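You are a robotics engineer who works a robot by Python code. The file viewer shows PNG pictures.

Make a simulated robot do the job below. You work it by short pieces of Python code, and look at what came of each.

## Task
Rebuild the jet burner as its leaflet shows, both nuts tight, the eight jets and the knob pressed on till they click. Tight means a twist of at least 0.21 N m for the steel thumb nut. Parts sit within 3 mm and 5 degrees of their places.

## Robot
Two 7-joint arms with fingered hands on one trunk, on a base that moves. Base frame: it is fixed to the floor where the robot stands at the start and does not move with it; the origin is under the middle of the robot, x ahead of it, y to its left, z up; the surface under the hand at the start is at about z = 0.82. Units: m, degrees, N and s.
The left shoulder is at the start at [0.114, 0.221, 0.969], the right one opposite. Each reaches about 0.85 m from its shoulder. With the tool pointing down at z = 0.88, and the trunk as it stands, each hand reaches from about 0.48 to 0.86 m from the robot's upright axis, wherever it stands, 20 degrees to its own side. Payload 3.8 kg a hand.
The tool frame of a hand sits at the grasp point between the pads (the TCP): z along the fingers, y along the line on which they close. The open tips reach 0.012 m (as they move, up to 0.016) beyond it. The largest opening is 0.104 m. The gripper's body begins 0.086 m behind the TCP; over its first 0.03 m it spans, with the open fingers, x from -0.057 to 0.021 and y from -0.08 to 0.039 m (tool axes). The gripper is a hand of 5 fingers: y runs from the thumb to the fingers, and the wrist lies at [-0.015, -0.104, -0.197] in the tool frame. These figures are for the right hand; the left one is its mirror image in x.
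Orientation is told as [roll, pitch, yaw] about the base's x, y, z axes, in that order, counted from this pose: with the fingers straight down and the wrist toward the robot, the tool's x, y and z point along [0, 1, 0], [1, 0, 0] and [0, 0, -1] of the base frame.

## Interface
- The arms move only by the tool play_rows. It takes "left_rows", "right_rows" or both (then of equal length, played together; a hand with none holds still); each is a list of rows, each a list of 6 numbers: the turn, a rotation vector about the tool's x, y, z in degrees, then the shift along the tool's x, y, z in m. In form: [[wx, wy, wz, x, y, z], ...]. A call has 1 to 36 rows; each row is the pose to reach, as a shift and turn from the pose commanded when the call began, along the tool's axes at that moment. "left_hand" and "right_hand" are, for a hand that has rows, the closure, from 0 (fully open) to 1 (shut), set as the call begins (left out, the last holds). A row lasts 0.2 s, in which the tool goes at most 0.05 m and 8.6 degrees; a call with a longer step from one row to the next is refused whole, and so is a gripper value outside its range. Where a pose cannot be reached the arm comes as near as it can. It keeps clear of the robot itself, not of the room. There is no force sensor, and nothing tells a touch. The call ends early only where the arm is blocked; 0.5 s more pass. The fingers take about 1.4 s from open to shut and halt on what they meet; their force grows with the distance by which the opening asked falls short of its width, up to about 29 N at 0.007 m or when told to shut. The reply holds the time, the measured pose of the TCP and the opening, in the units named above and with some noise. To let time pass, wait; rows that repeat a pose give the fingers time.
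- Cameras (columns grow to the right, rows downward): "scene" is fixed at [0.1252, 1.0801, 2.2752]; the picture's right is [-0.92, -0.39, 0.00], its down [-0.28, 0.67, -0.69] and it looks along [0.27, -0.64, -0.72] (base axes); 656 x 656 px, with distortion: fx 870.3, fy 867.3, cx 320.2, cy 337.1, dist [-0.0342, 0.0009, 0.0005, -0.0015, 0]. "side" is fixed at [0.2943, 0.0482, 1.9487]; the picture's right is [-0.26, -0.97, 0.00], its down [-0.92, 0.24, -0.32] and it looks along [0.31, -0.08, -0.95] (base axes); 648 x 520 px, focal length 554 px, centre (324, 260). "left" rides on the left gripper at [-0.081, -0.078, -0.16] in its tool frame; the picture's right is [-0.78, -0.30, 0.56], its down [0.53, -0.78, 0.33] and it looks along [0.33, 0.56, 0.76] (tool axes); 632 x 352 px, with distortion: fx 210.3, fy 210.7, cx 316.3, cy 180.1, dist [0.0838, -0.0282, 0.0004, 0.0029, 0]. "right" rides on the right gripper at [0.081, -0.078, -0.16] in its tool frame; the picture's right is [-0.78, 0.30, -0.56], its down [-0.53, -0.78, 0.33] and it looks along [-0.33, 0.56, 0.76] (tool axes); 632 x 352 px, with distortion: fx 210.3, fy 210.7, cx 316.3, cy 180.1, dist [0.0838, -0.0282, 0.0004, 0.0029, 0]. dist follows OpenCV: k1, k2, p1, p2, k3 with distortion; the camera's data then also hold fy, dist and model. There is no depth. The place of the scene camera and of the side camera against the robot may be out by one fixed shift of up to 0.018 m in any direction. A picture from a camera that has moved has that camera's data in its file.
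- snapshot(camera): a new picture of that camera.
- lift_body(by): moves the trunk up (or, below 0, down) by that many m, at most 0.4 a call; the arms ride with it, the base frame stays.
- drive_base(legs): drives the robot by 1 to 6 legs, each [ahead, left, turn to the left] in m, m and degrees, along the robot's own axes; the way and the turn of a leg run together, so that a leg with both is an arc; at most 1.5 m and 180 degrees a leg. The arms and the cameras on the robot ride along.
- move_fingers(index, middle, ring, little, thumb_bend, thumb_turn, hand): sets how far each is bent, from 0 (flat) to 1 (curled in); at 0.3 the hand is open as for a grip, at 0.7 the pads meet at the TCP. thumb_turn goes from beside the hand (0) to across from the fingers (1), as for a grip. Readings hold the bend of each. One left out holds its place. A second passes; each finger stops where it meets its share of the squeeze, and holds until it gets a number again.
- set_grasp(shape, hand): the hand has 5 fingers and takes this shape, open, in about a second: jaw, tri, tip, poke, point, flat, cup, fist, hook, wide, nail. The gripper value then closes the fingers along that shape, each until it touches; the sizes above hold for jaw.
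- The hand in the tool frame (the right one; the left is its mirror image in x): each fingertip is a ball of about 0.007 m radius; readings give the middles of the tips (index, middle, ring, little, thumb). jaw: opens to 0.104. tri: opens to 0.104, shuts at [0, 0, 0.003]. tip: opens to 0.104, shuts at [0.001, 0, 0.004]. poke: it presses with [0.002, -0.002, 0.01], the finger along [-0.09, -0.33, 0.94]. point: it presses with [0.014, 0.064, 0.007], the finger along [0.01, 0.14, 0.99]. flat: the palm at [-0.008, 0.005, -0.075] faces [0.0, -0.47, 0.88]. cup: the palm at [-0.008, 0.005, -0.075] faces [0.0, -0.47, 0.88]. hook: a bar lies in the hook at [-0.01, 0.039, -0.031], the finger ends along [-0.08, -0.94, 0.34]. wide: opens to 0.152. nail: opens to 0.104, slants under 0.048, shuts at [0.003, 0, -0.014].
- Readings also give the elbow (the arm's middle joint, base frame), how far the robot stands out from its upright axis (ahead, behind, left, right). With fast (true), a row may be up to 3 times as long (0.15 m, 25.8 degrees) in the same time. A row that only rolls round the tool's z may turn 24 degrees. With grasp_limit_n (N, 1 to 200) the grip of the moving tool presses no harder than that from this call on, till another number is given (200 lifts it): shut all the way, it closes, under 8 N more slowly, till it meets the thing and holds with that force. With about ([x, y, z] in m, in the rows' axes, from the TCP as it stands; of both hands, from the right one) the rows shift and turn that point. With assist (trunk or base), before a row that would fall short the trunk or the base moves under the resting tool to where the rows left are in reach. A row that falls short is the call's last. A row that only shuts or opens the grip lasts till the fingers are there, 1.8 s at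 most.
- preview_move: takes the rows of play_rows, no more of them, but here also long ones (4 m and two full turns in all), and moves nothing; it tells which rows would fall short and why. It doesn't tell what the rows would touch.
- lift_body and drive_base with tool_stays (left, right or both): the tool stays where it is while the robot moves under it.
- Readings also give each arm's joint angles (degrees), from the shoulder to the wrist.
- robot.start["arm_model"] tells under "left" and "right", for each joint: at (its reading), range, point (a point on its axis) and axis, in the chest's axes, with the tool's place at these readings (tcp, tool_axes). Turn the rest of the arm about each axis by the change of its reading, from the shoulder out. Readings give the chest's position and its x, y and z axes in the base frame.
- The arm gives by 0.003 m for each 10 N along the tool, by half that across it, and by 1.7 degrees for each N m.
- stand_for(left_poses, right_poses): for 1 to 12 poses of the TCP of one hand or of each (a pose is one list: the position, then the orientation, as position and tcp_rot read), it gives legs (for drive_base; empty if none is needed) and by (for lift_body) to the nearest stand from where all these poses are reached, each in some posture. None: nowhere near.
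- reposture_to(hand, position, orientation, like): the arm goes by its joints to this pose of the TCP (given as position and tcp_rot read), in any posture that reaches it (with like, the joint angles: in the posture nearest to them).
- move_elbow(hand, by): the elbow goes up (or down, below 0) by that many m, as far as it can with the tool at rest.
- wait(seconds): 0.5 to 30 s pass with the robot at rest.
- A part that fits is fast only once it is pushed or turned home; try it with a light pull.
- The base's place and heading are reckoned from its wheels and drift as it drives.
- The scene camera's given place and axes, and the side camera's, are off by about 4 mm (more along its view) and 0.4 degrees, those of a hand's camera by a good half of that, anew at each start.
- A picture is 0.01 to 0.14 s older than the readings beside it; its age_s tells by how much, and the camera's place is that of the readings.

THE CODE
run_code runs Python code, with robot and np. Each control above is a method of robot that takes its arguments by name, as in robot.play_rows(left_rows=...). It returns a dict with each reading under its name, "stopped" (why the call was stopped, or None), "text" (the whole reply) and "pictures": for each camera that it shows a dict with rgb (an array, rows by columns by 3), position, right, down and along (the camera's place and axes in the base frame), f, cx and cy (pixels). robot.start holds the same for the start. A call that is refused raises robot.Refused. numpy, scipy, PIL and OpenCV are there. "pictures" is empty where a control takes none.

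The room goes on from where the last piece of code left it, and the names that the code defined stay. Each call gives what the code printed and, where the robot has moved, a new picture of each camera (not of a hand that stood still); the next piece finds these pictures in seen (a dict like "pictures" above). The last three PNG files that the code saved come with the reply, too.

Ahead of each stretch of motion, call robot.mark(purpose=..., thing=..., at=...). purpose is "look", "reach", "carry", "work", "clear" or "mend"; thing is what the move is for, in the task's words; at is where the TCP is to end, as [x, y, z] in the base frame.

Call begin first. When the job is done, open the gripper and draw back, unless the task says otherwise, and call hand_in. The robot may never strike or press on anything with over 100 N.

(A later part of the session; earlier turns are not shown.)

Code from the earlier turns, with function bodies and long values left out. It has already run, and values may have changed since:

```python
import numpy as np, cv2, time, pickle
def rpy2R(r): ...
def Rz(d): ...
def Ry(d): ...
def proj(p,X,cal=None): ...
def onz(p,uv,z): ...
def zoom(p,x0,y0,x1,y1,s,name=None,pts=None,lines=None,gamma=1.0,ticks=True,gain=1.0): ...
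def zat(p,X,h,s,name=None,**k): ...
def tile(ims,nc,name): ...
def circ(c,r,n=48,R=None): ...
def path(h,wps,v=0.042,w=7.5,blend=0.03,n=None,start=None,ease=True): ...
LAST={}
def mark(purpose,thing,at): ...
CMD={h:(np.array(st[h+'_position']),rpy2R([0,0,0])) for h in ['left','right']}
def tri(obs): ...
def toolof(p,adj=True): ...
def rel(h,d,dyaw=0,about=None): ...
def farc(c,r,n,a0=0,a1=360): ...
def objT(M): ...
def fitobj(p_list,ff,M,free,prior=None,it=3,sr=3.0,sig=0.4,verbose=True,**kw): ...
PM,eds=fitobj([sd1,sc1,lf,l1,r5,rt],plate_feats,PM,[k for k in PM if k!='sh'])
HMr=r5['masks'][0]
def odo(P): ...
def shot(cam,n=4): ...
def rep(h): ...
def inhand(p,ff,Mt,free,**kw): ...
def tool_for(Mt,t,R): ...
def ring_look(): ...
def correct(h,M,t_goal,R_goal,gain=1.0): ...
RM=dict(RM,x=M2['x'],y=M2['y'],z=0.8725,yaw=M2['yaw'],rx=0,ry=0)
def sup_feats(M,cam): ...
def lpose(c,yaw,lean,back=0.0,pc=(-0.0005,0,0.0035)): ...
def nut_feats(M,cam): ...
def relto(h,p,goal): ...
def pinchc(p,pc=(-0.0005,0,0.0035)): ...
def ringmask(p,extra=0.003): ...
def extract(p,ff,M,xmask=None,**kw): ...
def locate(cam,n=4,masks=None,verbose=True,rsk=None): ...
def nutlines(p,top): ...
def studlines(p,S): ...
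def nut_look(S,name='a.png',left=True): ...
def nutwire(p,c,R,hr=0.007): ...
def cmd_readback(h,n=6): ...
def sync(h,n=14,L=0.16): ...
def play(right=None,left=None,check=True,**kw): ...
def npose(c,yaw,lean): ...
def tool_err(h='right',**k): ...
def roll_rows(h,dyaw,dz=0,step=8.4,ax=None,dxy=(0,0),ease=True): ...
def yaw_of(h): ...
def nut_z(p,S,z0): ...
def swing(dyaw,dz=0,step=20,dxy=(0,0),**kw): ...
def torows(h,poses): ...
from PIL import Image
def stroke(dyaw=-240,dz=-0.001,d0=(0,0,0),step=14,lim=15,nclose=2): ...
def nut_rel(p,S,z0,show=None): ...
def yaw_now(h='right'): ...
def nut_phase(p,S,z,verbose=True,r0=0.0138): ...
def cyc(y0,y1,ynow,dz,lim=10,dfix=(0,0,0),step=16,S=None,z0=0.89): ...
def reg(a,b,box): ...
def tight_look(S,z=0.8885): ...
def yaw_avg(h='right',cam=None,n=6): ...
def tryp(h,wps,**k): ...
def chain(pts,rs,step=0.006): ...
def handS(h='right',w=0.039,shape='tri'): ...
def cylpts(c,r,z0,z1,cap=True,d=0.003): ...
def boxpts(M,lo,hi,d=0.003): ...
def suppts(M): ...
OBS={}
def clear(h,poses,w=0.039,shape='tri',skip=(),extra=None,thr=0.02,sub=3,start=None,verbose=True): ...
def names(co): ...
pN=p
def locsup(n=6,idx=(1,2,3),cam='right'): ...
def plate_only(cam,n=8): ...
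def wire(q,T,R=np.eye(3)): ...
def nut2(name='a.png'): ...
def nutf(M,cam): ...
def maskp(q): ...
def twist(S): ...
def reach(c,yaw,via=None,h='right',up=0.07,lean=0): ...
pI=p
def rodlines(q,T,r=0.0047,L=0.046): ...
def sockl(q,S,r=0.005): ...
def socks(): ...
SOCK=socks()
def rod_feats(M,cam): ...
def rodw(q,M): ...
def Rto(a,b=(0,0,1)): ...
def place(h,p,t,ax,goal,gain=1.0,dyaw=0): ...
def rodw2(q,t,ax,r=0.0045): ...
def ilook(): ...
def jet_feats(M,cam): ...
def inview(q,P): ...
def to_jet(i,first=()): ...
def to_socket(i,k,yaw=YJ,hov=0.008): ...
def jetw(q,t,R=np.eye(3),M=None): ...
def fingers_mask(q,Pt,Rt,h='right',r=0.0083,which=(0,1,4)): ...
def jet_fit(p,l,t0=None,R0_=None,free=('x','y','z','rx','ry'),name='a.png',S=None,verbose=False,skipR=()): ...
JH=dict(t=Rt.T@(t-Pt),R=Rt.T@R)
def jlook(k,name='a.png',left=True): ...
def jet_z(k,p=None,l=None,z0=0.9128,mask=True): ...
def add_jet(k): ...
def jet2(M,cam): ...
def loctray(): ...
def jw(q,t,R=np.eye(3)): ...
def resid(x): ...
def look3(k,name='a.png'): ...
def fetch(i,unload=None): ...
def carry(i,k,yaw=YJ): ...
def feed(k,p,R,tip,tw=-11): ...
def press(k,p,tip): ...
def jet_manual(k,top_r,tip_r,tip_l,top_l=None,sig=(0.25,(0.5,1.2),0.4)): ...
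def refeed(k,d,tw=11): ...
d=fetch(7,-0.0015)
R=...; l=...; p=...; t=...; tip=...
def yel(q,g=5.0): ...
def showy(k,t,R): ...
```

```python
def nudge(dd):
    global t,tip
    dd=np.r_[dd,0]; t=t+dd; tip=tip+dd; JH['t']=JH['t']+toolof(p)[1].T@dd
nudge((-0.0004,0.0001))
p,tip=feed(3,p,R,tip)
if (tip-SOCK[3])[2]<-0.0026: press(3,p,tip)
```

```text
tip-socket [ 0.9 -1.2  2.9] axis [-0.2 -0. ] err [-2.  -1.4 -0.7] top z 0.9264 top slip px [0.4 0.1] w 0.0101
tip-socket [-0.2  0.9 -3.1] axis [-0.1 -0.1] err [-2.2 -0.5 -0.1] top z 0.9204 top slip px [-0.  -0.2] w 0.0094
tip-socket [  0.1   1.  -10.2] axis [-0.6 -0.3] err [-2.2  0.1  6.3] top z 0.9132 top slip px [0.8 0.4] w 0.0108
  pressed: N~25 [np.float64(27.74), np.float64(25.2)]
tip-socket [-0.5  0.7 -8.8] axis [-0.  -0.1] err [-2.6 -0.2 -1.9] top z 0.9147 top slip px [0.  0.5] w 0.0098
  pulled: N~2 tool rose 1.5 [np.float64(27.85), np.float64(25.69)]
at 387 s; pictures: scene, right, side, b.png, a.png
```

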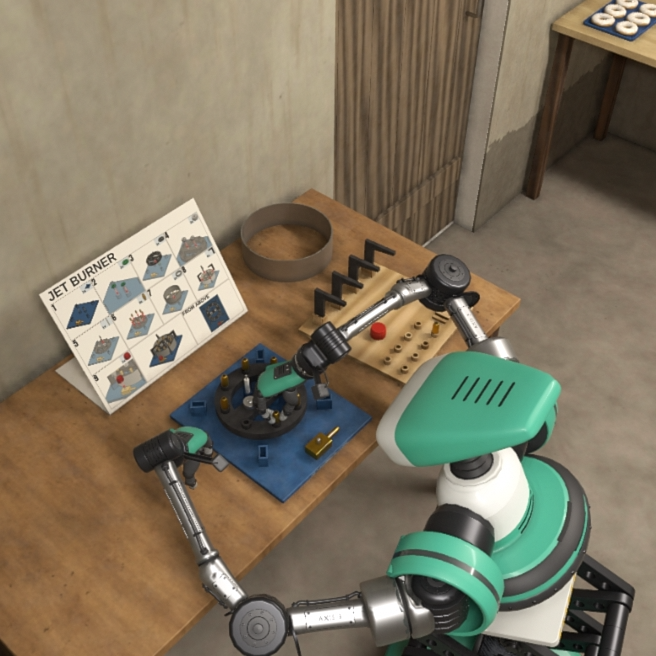

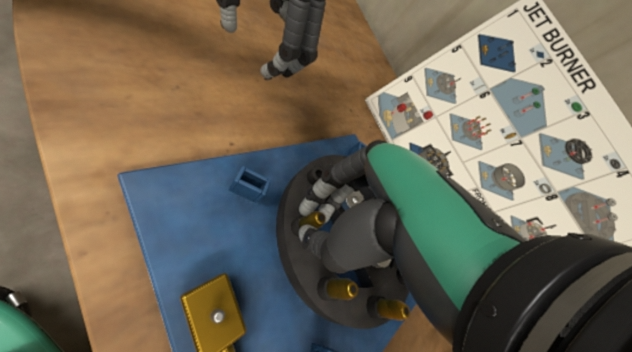

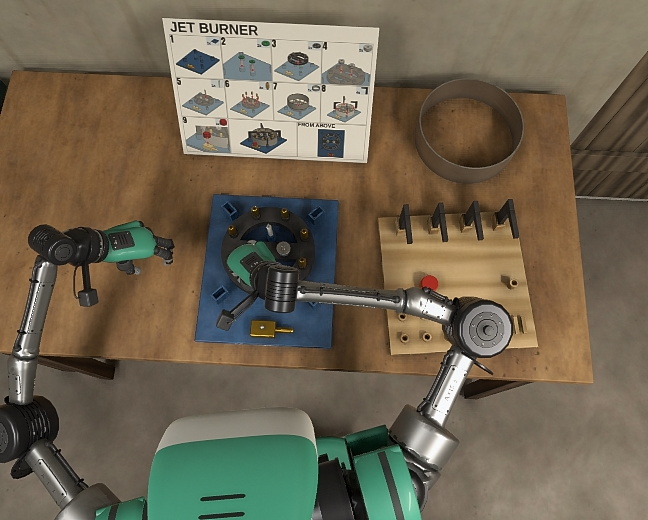

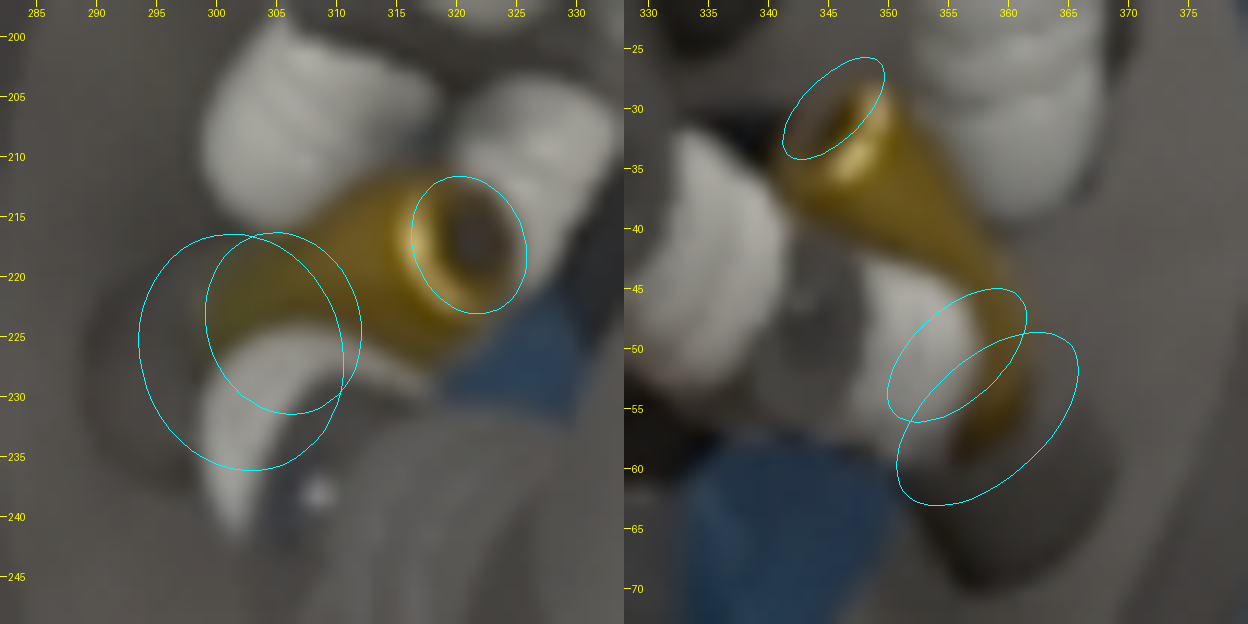

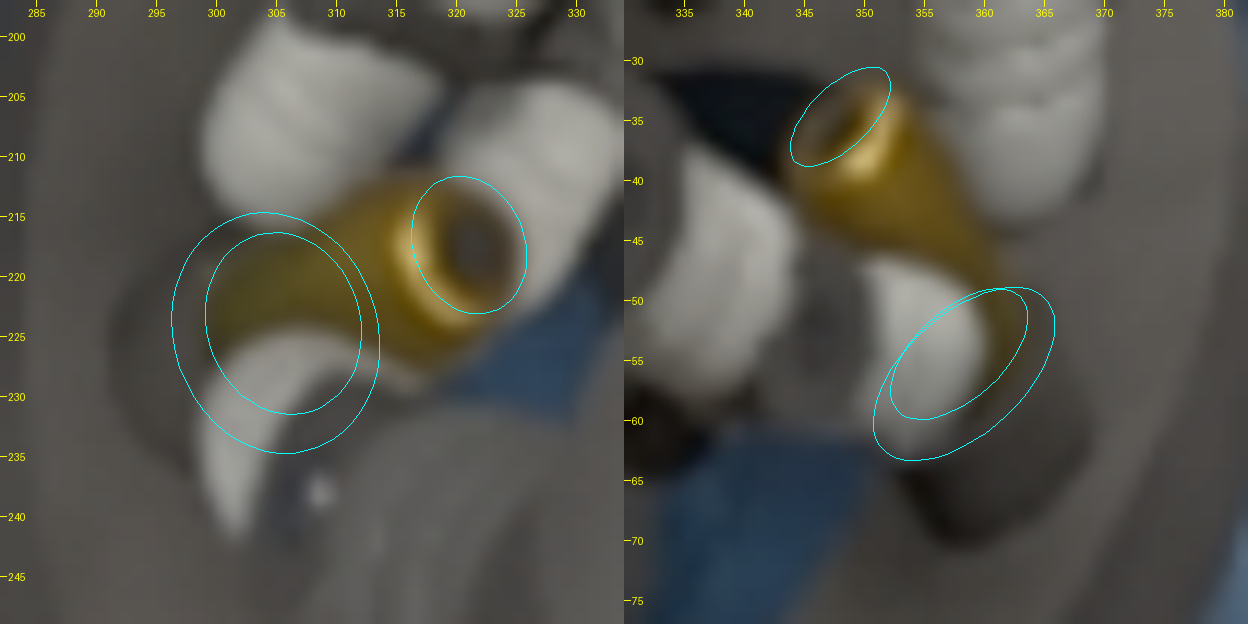

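```python
d=fetch(8,-0.001)
if np.abs(d[:2]).max()<0.0015: p,l,t,R,tip=carry(8,2,yaw=40)
tile([zat(yel(q),t-R[:,2]*0.031,13,24,lines=jw(q,t,R)[2:],gamma=0.8) for q in(p,l)],2,'c.png')
```

```text
clear: S3 5mm row1 thumb, J8 6mm row16 thumb
pnp right [-0.62  0.21  0.69] [0.04 0.03 0.06] n 169 med 0.1
jet 8 map diff [ 0.1 -0.2  0. ] to go [  0.8   0.7 -12.9] err [-3.1 -2.4 -0.7] w 0.0293
pnp right [-0.9   0.93  0.27] [ 0.11  0.14 -0.01] n 176 med 0.17
  left [-0.8 -0.9 -0.9]
clear: table 2mm row1 load, socks 8mm row20 load
[ 0.0093  0.011   0.0034 -0.009   0.0122  0.0027 -0.0012 -0.0109  0.0025]
held: top in hand [ -0.7   2.9 -13. ] tip-socket [-1.8 -0.3  9.9] axis [3.  0.6] err [-2.7 -1.1 -1.4] w 0.0122
at 398 s; pictures: scene, right, side, b.png, a.png, c.png
```

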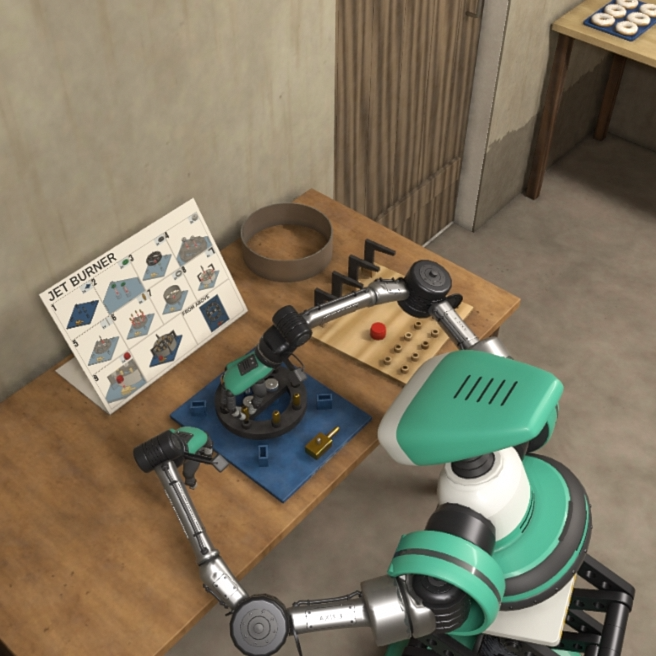

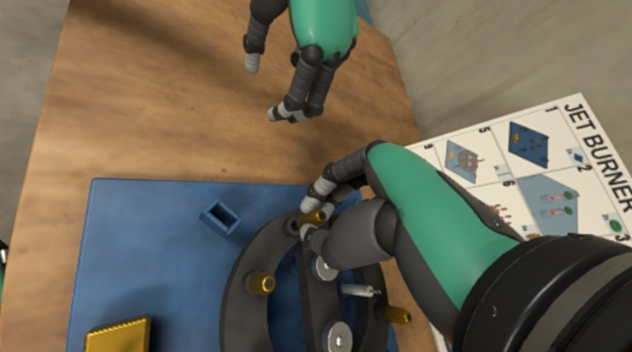

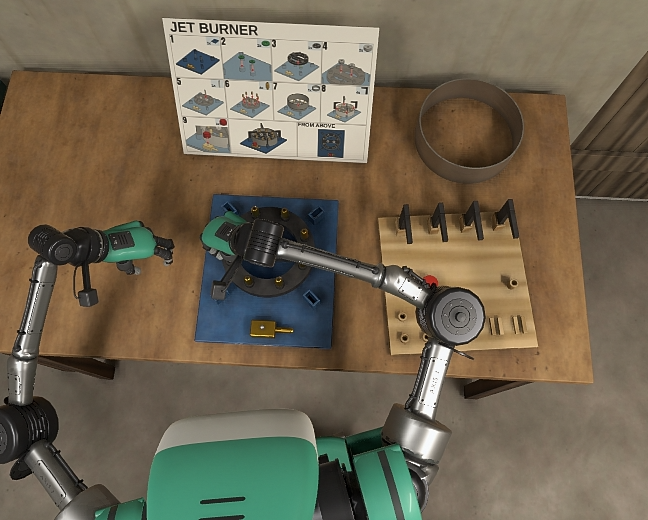

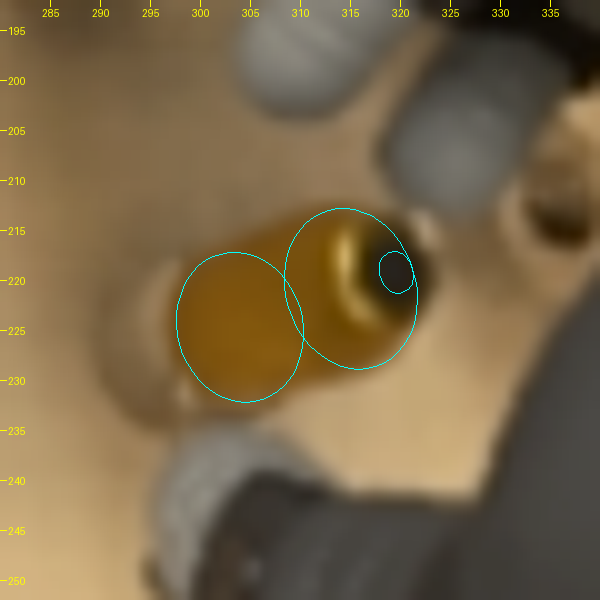

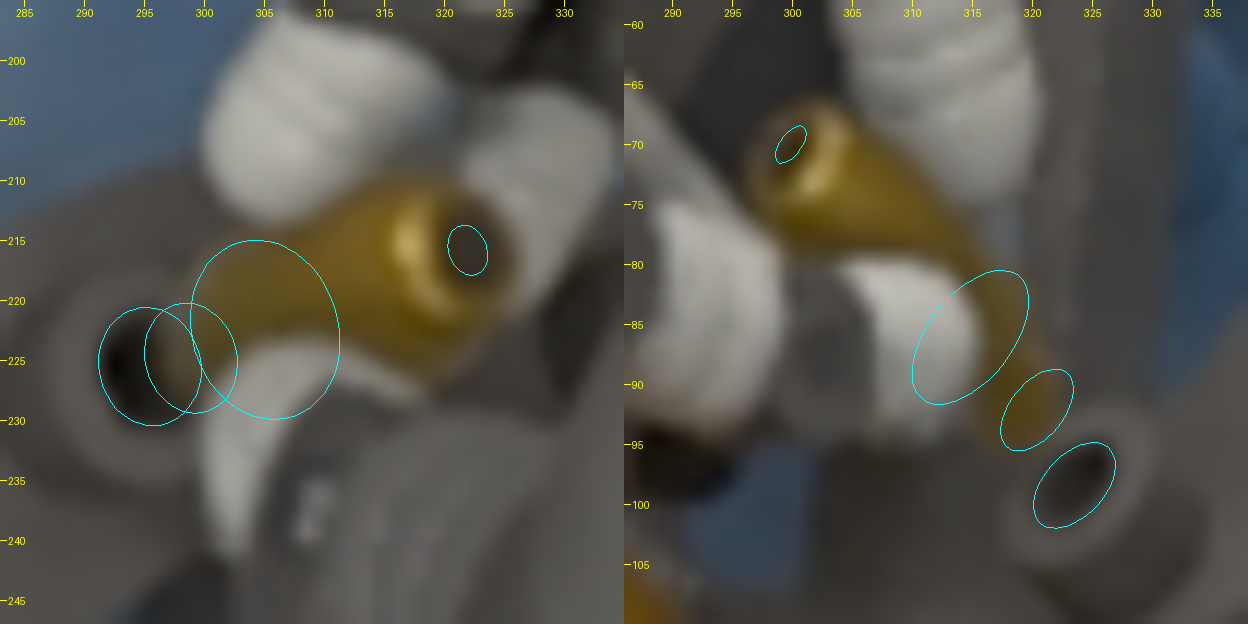

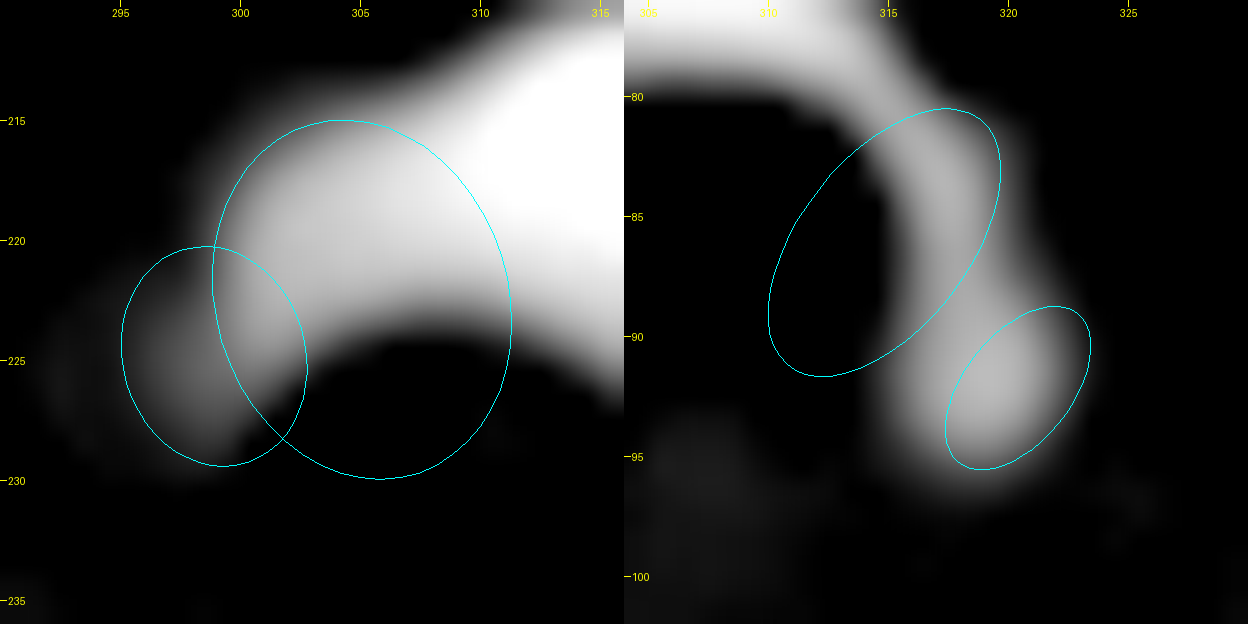

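```python
t=t-[0.0008,0,0]*np.ones(3)*0; tip=tip+[0.0008,0.0001,0]; ax=(t-tip)/np.linalg.norm(t-tip); R=Rto((0,0,1),ax); JH['R']=toolof(p)[1].T@R
p,tip=feed(2,p,R,tip)
if (tip-SOCK[2])[2]<-0.0026: press(2,p,tip)
```

```text
tip-socket [-0.5 -0.5  2.9] axis [0.1 0. ] err [-3.2 -1.7 -1.4] top z 0.9264 top slip px [0.1 0.1] w 0.0122
tip-socket [ 1.2  0.2 -3. ] axis [0.  0.2] err [-1.9 -1.4 -0.7] top z 0.9205 top slip px [-0.3 -0.2] w 0.0106
tip-socket [  0.1   0.8 -10.6] axis [-0.3 -0.2] err [-2.4 -0.8  5.3] top z 0.9129 top slip px [0.9 0.8] w 0.0106
  pressed: N~22 [np.float64(27.64), np.float64(27.26)]
tip-socket [-0.6  0.3 -9.8] axis [0.2 0.1] err [-2.8 -1.2 -2.6] top z 0.9137 top slip px [0.5 0.6] w 0.0107
  pulled: N~4 tool rose 0.8 [np.float64(27.7), np.float64(27.51)]
at 402 s; pictures: scene, right, side, b.png, a.png
```

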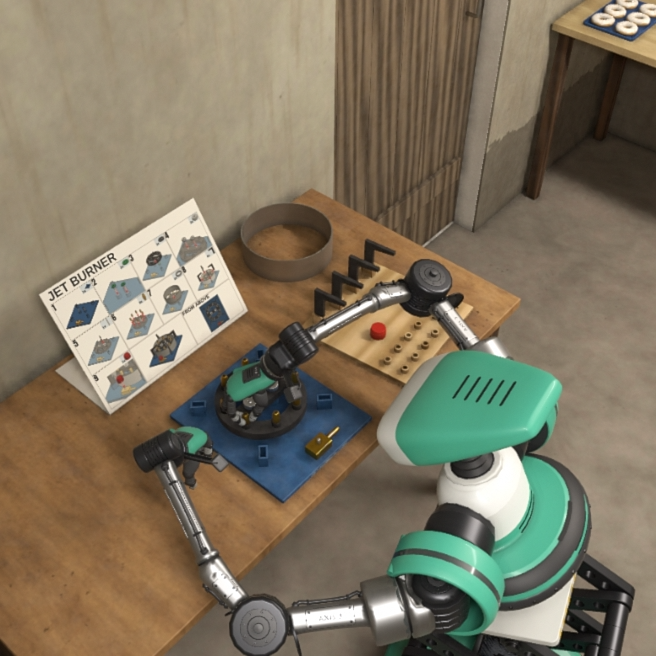

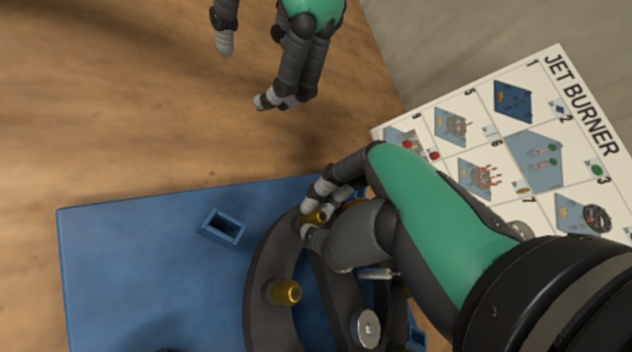

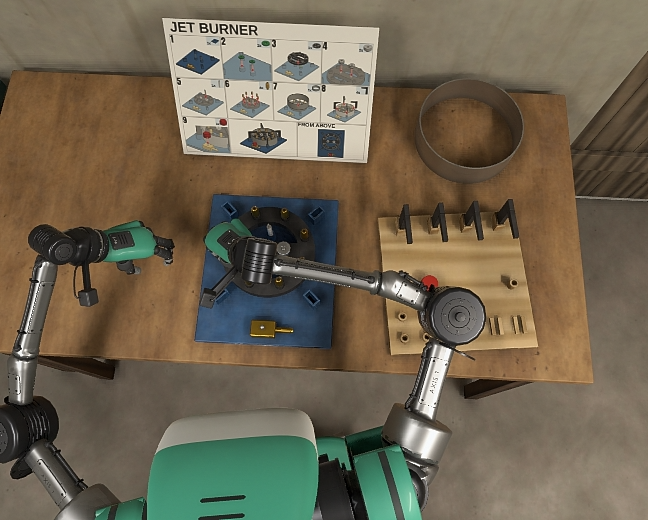

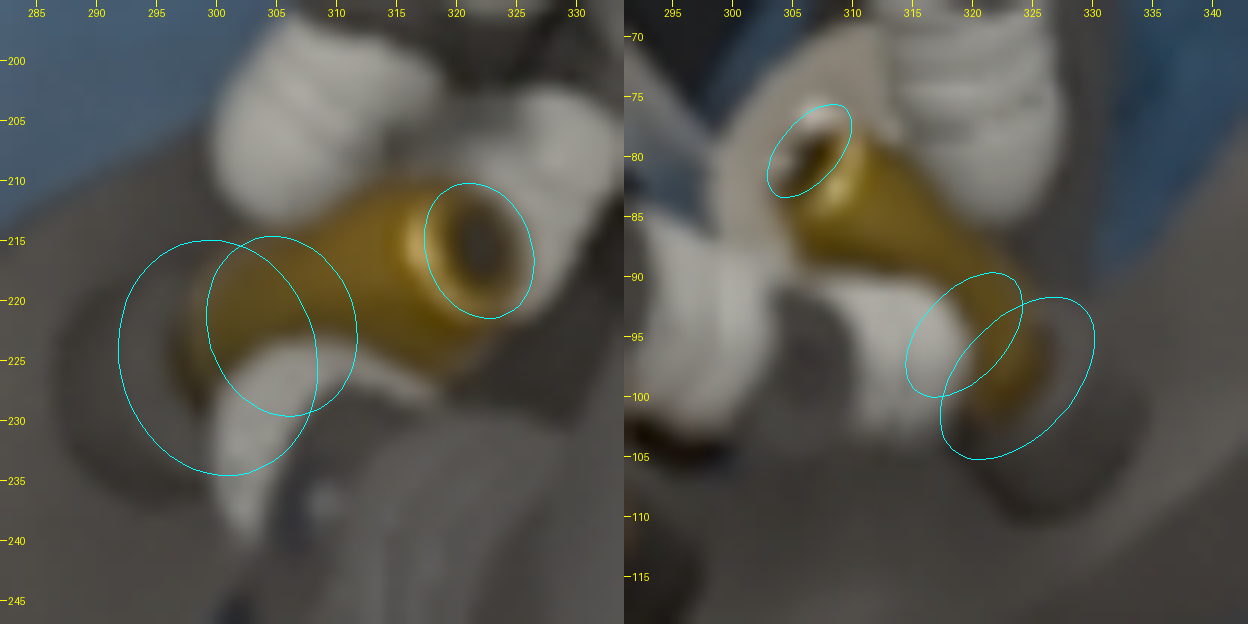

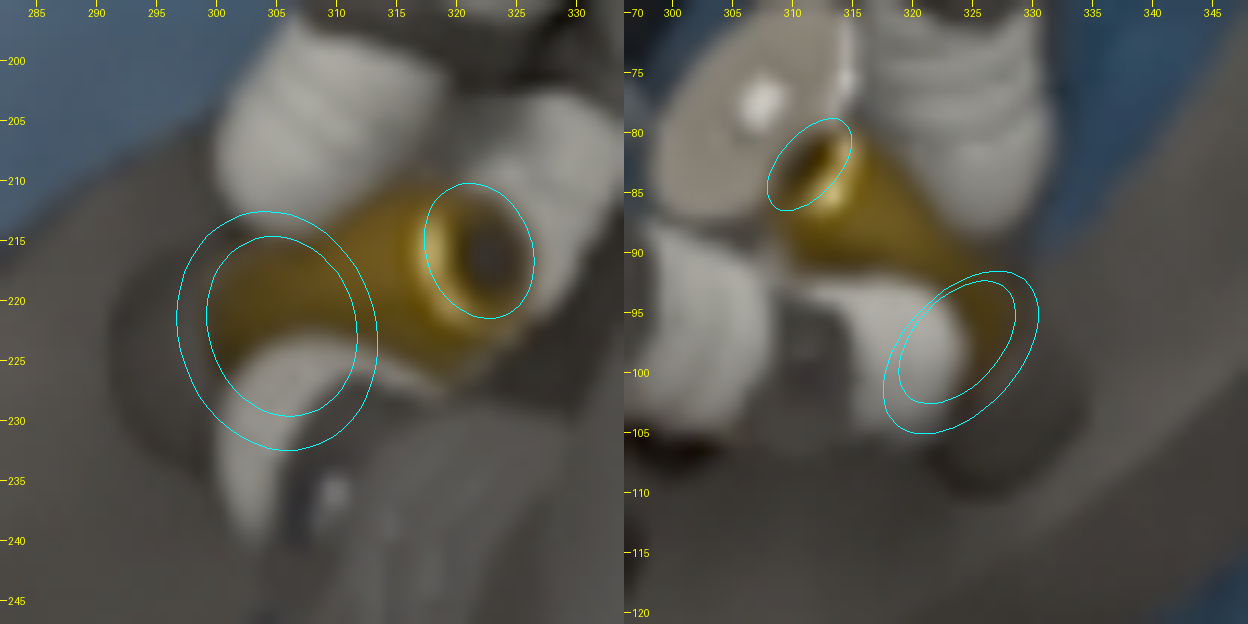

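```python
RM.update(rx=0,ry=0,z=0.8729); SOCK=socks()
sC=shot('side',10); sC['masks']=[]; scC=shot('scene',10); scC['masks']=[]
tile([zoom(sC,405,70,535,195,6,gamma=0.8),zoom(scC,228,192,348,292,6,gamma=0.8)],2,'a.png')
tile([zoom(pN,0,0,200,180,4,gamma=0.8),zoom(pI,265,0,405,130,5,gamma=0.8)],2,'b.png')
```

```text
at 402 s; pictures: a.png, b.png
```

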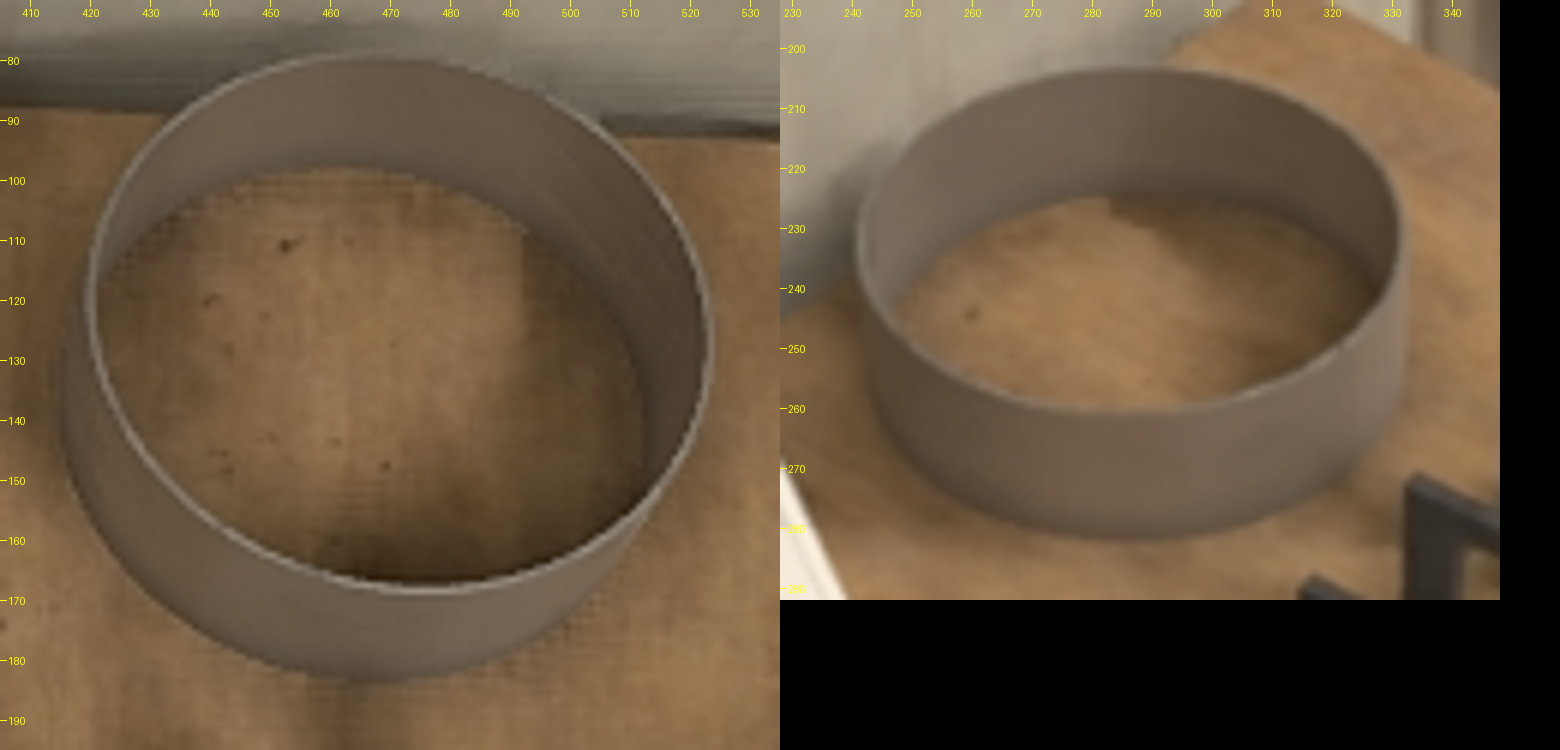

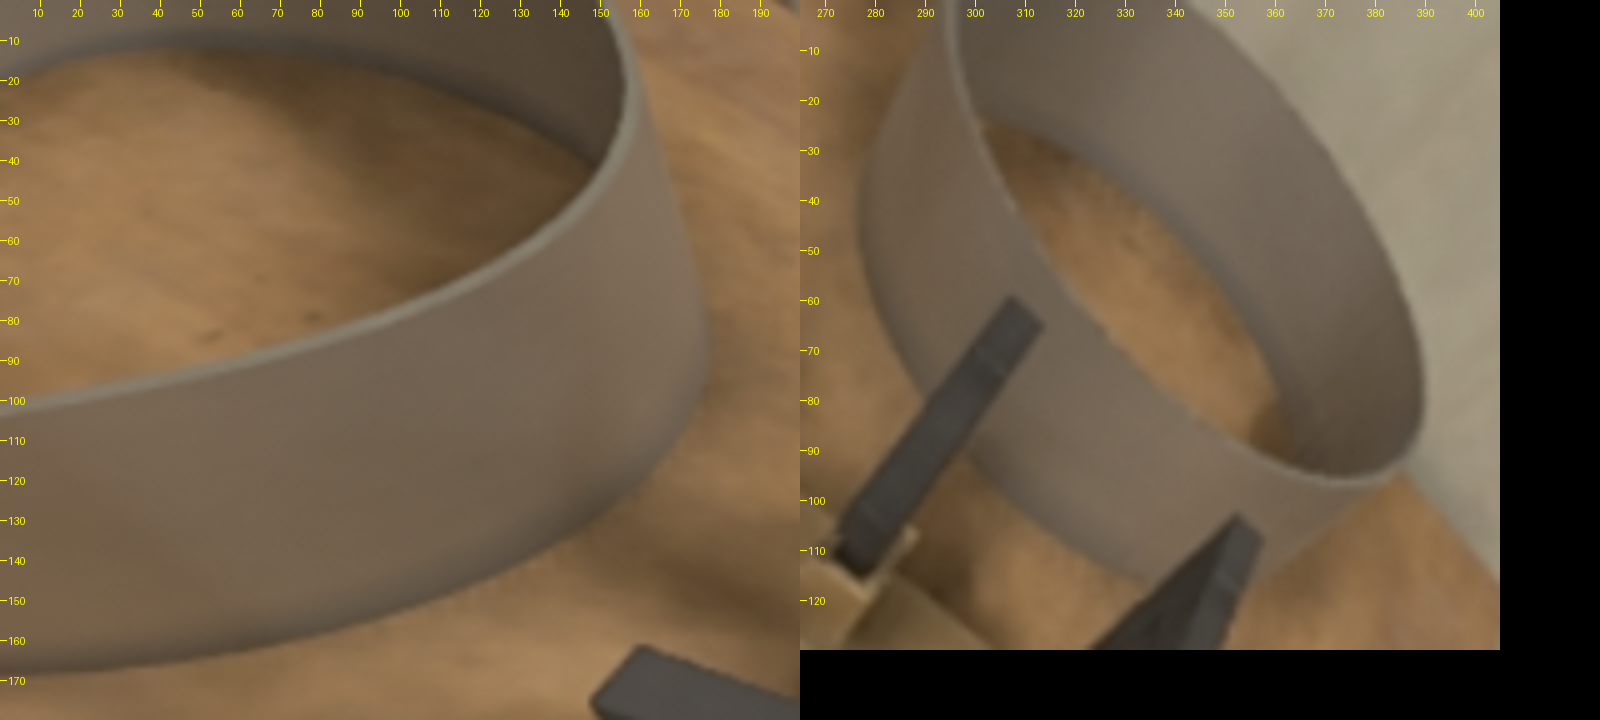

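```python
c_=tri([(sC,(471.5,123.3)),(scC,(286.7,231.8))]); print(c_)
def sh_feats(M,cam):
    a=np.degrees(np.arctan2(cam[1],cam[0])); ro=M['r']+M['t']/2; ri=M['r']-M['t']/2; d=np.hypot(cam[0],cam[1]); s=np.degrees(np.arccos(min(1,ro/d)))
    return {'bnear':(*farc([0,0,-M['h']],ro,40,a-s+8,a+s-8),'sat',1),
            'bfar':(*farc([0,0,-M['h']],ri,24,a+135,a+225),'sat',-1),
            'tin_near':(*farc([0,0,0],ri,30,a-50,a+50),'B',1),
            'tout_near':(*farc([0,0,0],ro,30,a-s+10,a+s-10),'B',-1),
            'tin_far':(*farc([0,0,0],ri,30,a+110,a+250),'B',1)}
SHM=dict(x=c_[0][0],y=c_[0][1],z=c_[0][2],yaw=0,rx=0,ry=0,r=0.112,t=0.003,h=c_[0][2]-0.822)
def nom(q): v=dict(q); v['masks']=[]; v.pop('ch',None); return v
vs=[nom(sC),nom(scC)]
SHM,e=fitobj(vs,sh_feats,SHM,['x','y','z','r','h'],sr=4)
vs+= [dict(nom(q),masks=[HMr]) for q in(pN,pI)]
SHM,e=fitobj(vs,sh_feats,SHM,['x','y','z','r','h','t'],sr=3)
def shw(q,M):
    t,R=objT(M); return [proj(q,circ(t+R[:,2]*z_,r_,n=120,R=R)) for z_,r_ in((0,M['r']),(-M['h'],M['r']))]
tile([zoom(sC,405,70,535,195,5,gamma=0.8,lines=shw(sC,SHM)),zoom(scC,228,192,348,292,5,gamma=0.8,lines=shw(scC,SHM)),zoom(pN,0,0,200,180,3,gamma=0.8,lines=shw(pN,SHM)),zoom(pI,265,0,405,130,4,gamma=0.8,lines=shw(pI,SHM))],2,'a.png')
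```

```text
(array([ 0.872 , -0.4552,  0.885 ]), array([-0.0599, -0.2602,  0.2481,  0.1796]))
{'x': (0.8703, 0.0002), 'y': (-0.4536, 0.0003), 'z': (0.8906, 0.0004), 'r': (0.1132, 0.0001), 'h': (0.0668, 0.0003)} n 312 med 0.26
{'x': (0.8705, 0.0002), 'y': (-0.4543, 0.0001), 'z': (0.89, 0.0002), 'r': (0.1136, 0.0001), 'h': (0.0686, 0.0001), 't': (0.0034, 0.0001)} n 528 med 0.33
at 402 s; pictures: a.png
```

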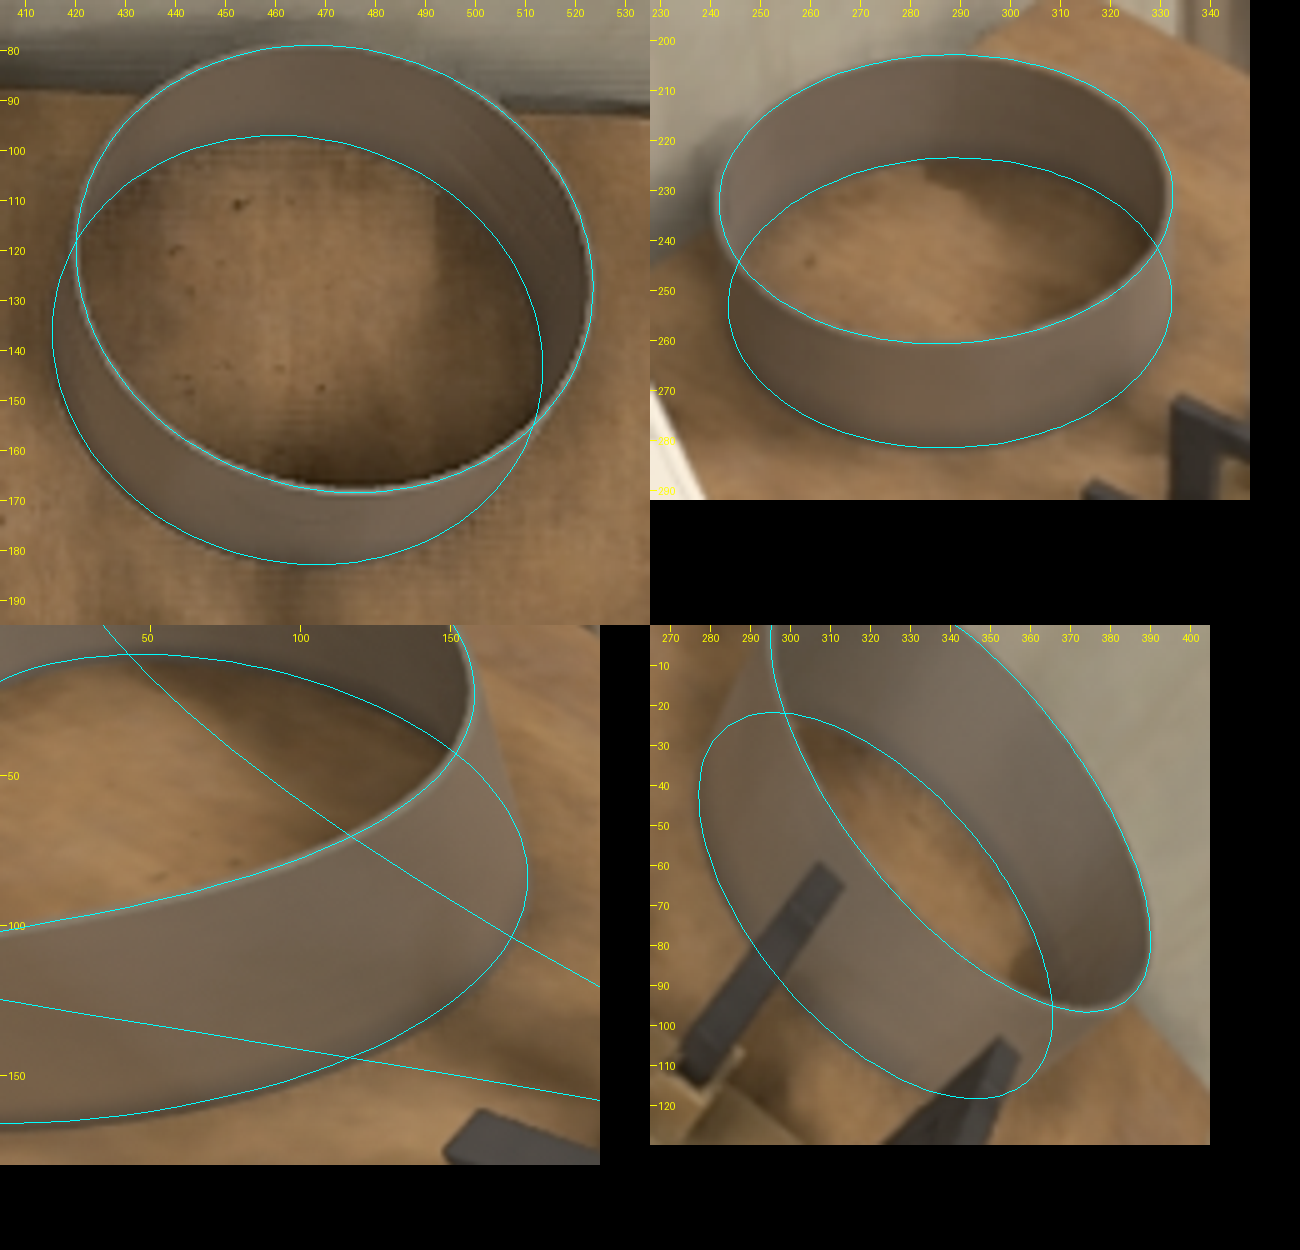

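```python
LF=[tri([(sC,a),(scC,b)])[0] for a,b in(((163,18),(40,293)),((378,29),(195,198)),((368,162),(247,312)),((184,153),(108,412)))]; print(np.round(LF,3))
u,v=np.meshgrid(np.linspace(0,1,90),np.linspace(0,1,70)); u=u.ravel()[:,None]; v=v.ravel()[:,None]
OBS['leaflet']=(LF[0]*(1-u)+LF[1]*u)*(1-v)+(LF[3]*(1-u)+LF[2]*u)*v
print('table far edge',onz(sC,(410,87.5),0.822),onz(sC,(565,95),0.822),'near right corner',onz(sC,(593,382),0.822))
SC=np.array([SHM['x'],SHM['y'],0.890]); RS=0.1136
OBS['shield']=cylpts(SC,RS,0.822,0.890,cap=False)
PCW=np.array([-0.0008,0.0,0.0035])
def wpose(c,psi,phi=35,depth=0.018,pc=PCW):
    """hand on the rim of a shield whose top centre is c; psi: direction from the hand to the centre"""
    R=Rz(psi)@Ry(-phi)@rpy2R([0,0,0]); g=np.array(c,float)-Rz(psi)@[RS,0,0]-[0,0,depth]; return (g-R@pc,R)
g=wpose(SC,0); print(g[1].round(2))
for psi in(-45,-55,-65,-75,-85):
    g=wpose(SC,psi); up=(g[0]+[0,0,0.06],g[1]); print(psi,'wrist',np.round(g[0]+g[1]@[-0.015,-0.104,-0.197],3),end=' '); clear('right',[g],w=0.03,start=up,thr=0.05,skip=['shield'])
    print('   ',tryp('right',[rel('right',(0,0,0.05)),(np.array([0.74,-0.12,0.99]),wpose(SC,psi*0.4,20)[1]),up,g,(g[0]+[-0.02,0.02,0.135],g[1])]))
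BC=np.array([PM['x'],PM['y'],PM['z']+0.068])
for psi in(27,40,50,60,72):
    g=wpose(BC,psi); up=(g[0]+[0,0,0.1],g[1]); print(psi,'wrist',np.round(g[0]+g[1]@[-0.015,-0.104,-0.197],3),end=' '); clear('right',[g],w=0.016,start=up,thr=0.04,skip=['shield'])
    print('   ',tryp('right',[rel('right',(0,0,0.05)),up,g]))
```

```text
[[ 1.137  0.134  1.089]
 [ 1.001 -0.258  1.092]
 [ 0.873 -0.222  0.813]
 [ 0.999  0.182  0.829]]
table far edge [ 1.0367 -0.3745  0.822 ] [ 0.9216 -0.7264  0.822 ] near right corner [ 0.2791 -0.5176  0.822 ]
[[ 0.    0.82  0.57]
 [ 1.    0.    0.  ]
 [ 0.    0.57 -0.82]]
-45 wrist [ 0.639 -0.242  0.977] clear: SU1 -11mm row1 body, SU0 -4mm row1 wrist, table 20mm row1 thumb, SU2 27mm row1 body
    (20, 'every row is in reach')
-55 wrist [ 0.679 -0.205  0.977] clear: SU0 -6mm row1 body, SU1 9mm row1 body, table 20mm row1 thumb
    (20, 'every row is in reach')
-65 wrist [ 0.725 -0.176  0.977] clear: SU0 6mm row1 body, table 20mm row1 thumb, SU1 47mm row1 body
    (21, 'every row is in reach')
-75 wrist [ 0.776 -0.155  0.977] clear: table 20mm row1 thumb, leaflet 47mm row1 cam
    (22, 'every row is in reach')
-85 wrist [ 0.829 -0.143  0.977] clear: leaflet 4mm row1 cam, table 20mm row1 thumb
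    (23, 'every row is in reach')
27 wrist [ 0.427 -0.108  0.985] clear: slots 3mm row1 thumb, ring 10mm row1 middle, socks 18mm row1 index, S4 18mm row1 index, S5 19mm row1 middle, table 33mm row1 thumb
    (10, 'right hand would fall short: row 7, 8, 9, 10 (row 7: joint 4 at its end (1 is at the shoulder); short by 0.016 m and 2.0 degrees; the last pose is in reach with the trunk moved by 0.1 m; with assist the robot looks for a place from which the rows are in reach)')
40 wrist [ 0.469 -0.166  0.985] clear: socks 6mm row1 middle, S5 7mm row1 middle, ring 10mm row1 index, slots 14mm row1 thumb, table 33mm row1 thumb, S4 35mm row1 index
    (10, 'every row is in reach')
50 wrist [ 0.509 -0.203  0.985] clear: socks 7mm row1 index, S5 8mm row1 middle, ring 10mm row1 middle, slots 32mm row1 index, table 33mm row1 thumb
    (11, 'every row is in reach')
60 wrist [ 0.556 -0.232  0.985] clear: socks 7mm row1 index, S5 8mm row1 index, ring 10mm row1 middle, SU0 13mm row1 body, table 33mm row1 thumb, S6 35mm row1 middle
    (11, 'every row is in reach')
72 wrist [ 0.617 -0.256  0.985] clear: SU0 3mm row1 body, ring 10mm row1 middle, SU1 15mm row1 wrist, socks 18mm row1 index, S5 18mm row1 index, S6 20mm row1 middle, table 33mm row1 thumb
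    (13, 'every row is in reach')
at 402 s; pictures: scene, side
```

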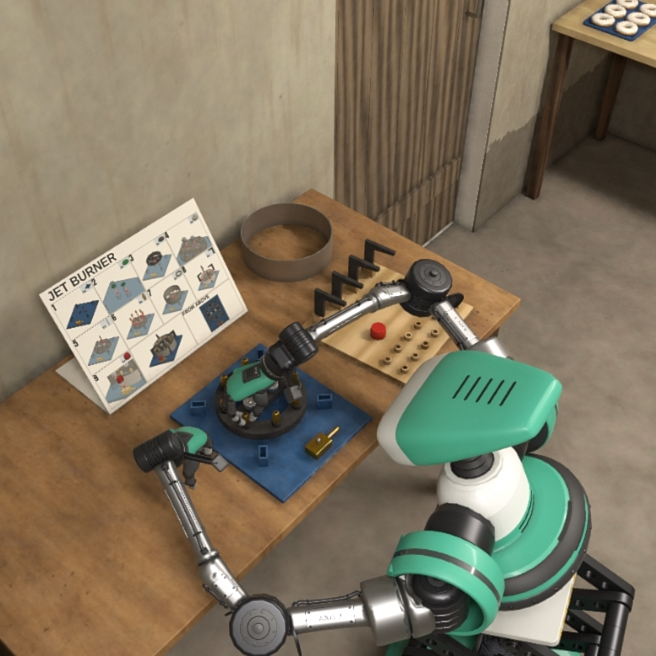

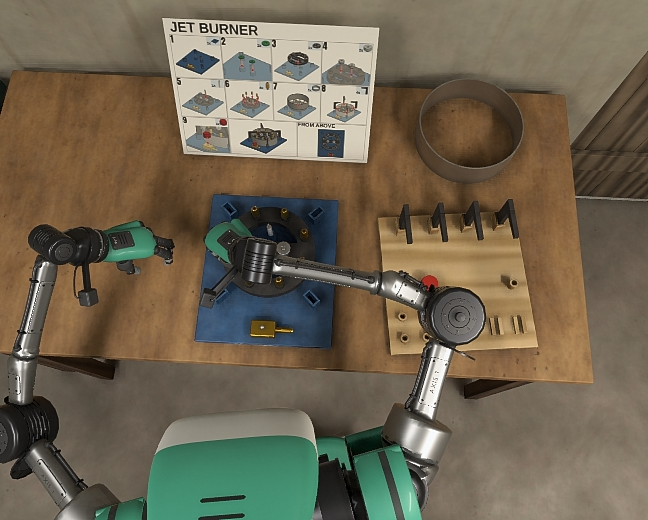

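```python
PSI=-73
g=rel('right',(0,0,-0.0012)); mark('clear','jet',CMD['right'][0]+[0,0,0.045]); play([g,g],rh=0.73,quiet=True)
gS=wpose(SC,PSI); EW=np.array([-0.002,-0.001,-0.001]); pre=(gS[0]-EW+[0,0,0.036],gS[1])
mark('reach','wind shield',gS[0])
wps=[rel('right',(0,0,0.05)),(np.array([0.745,-0.10,0.99]),wpose(SC,-15,12)[1]),(pre[0]+[-0.01,0.02,0.06],wpose(SC,PSI+3,33)[1]),(pre[0]+[0,0,0.008],pre[1])]
pp=path('right',wps)+[pre]; clear('right',pp,w=0.036,thr=0.04); print(len(pp))
play(pp[:3],quiet=True,rh=0.73) if False else None
play(pp,rh=0.66); print(LAST['right_elbow'])
p=shot('right',6); p['masks']=[HMr]
Image.fromarray(np.vstack([np.array(zoom(p,0,0,632,352,2,lines=shw(p,SHM)[:1],gamma=0.8))])).save('a.png')
```

```text
clear: S2 10mm row1 thumb, S3 12mm row1 thumb, shield 15mm row19 thumb, socks 16mm row1 thumb, S1 23mm row1 middle, ring 23mm row1 thumb, nutL 34mm row1 thumb
19
right t 407.8 pos [ 0.8377 -0.342   0.9095] err mm [-1.8  0.4 -2.4] rot [-0.2, -34.8, -72.5] cmd [  0. -35. -73.] w 0.0361 q [125.7, 41.9, -108.4, 62.3, 31.8, -90.4, 92.8] stopped None
[0.4463, -0.2324, 1.0207]
at 408 s; pictures: scene, right, side, a.png
```

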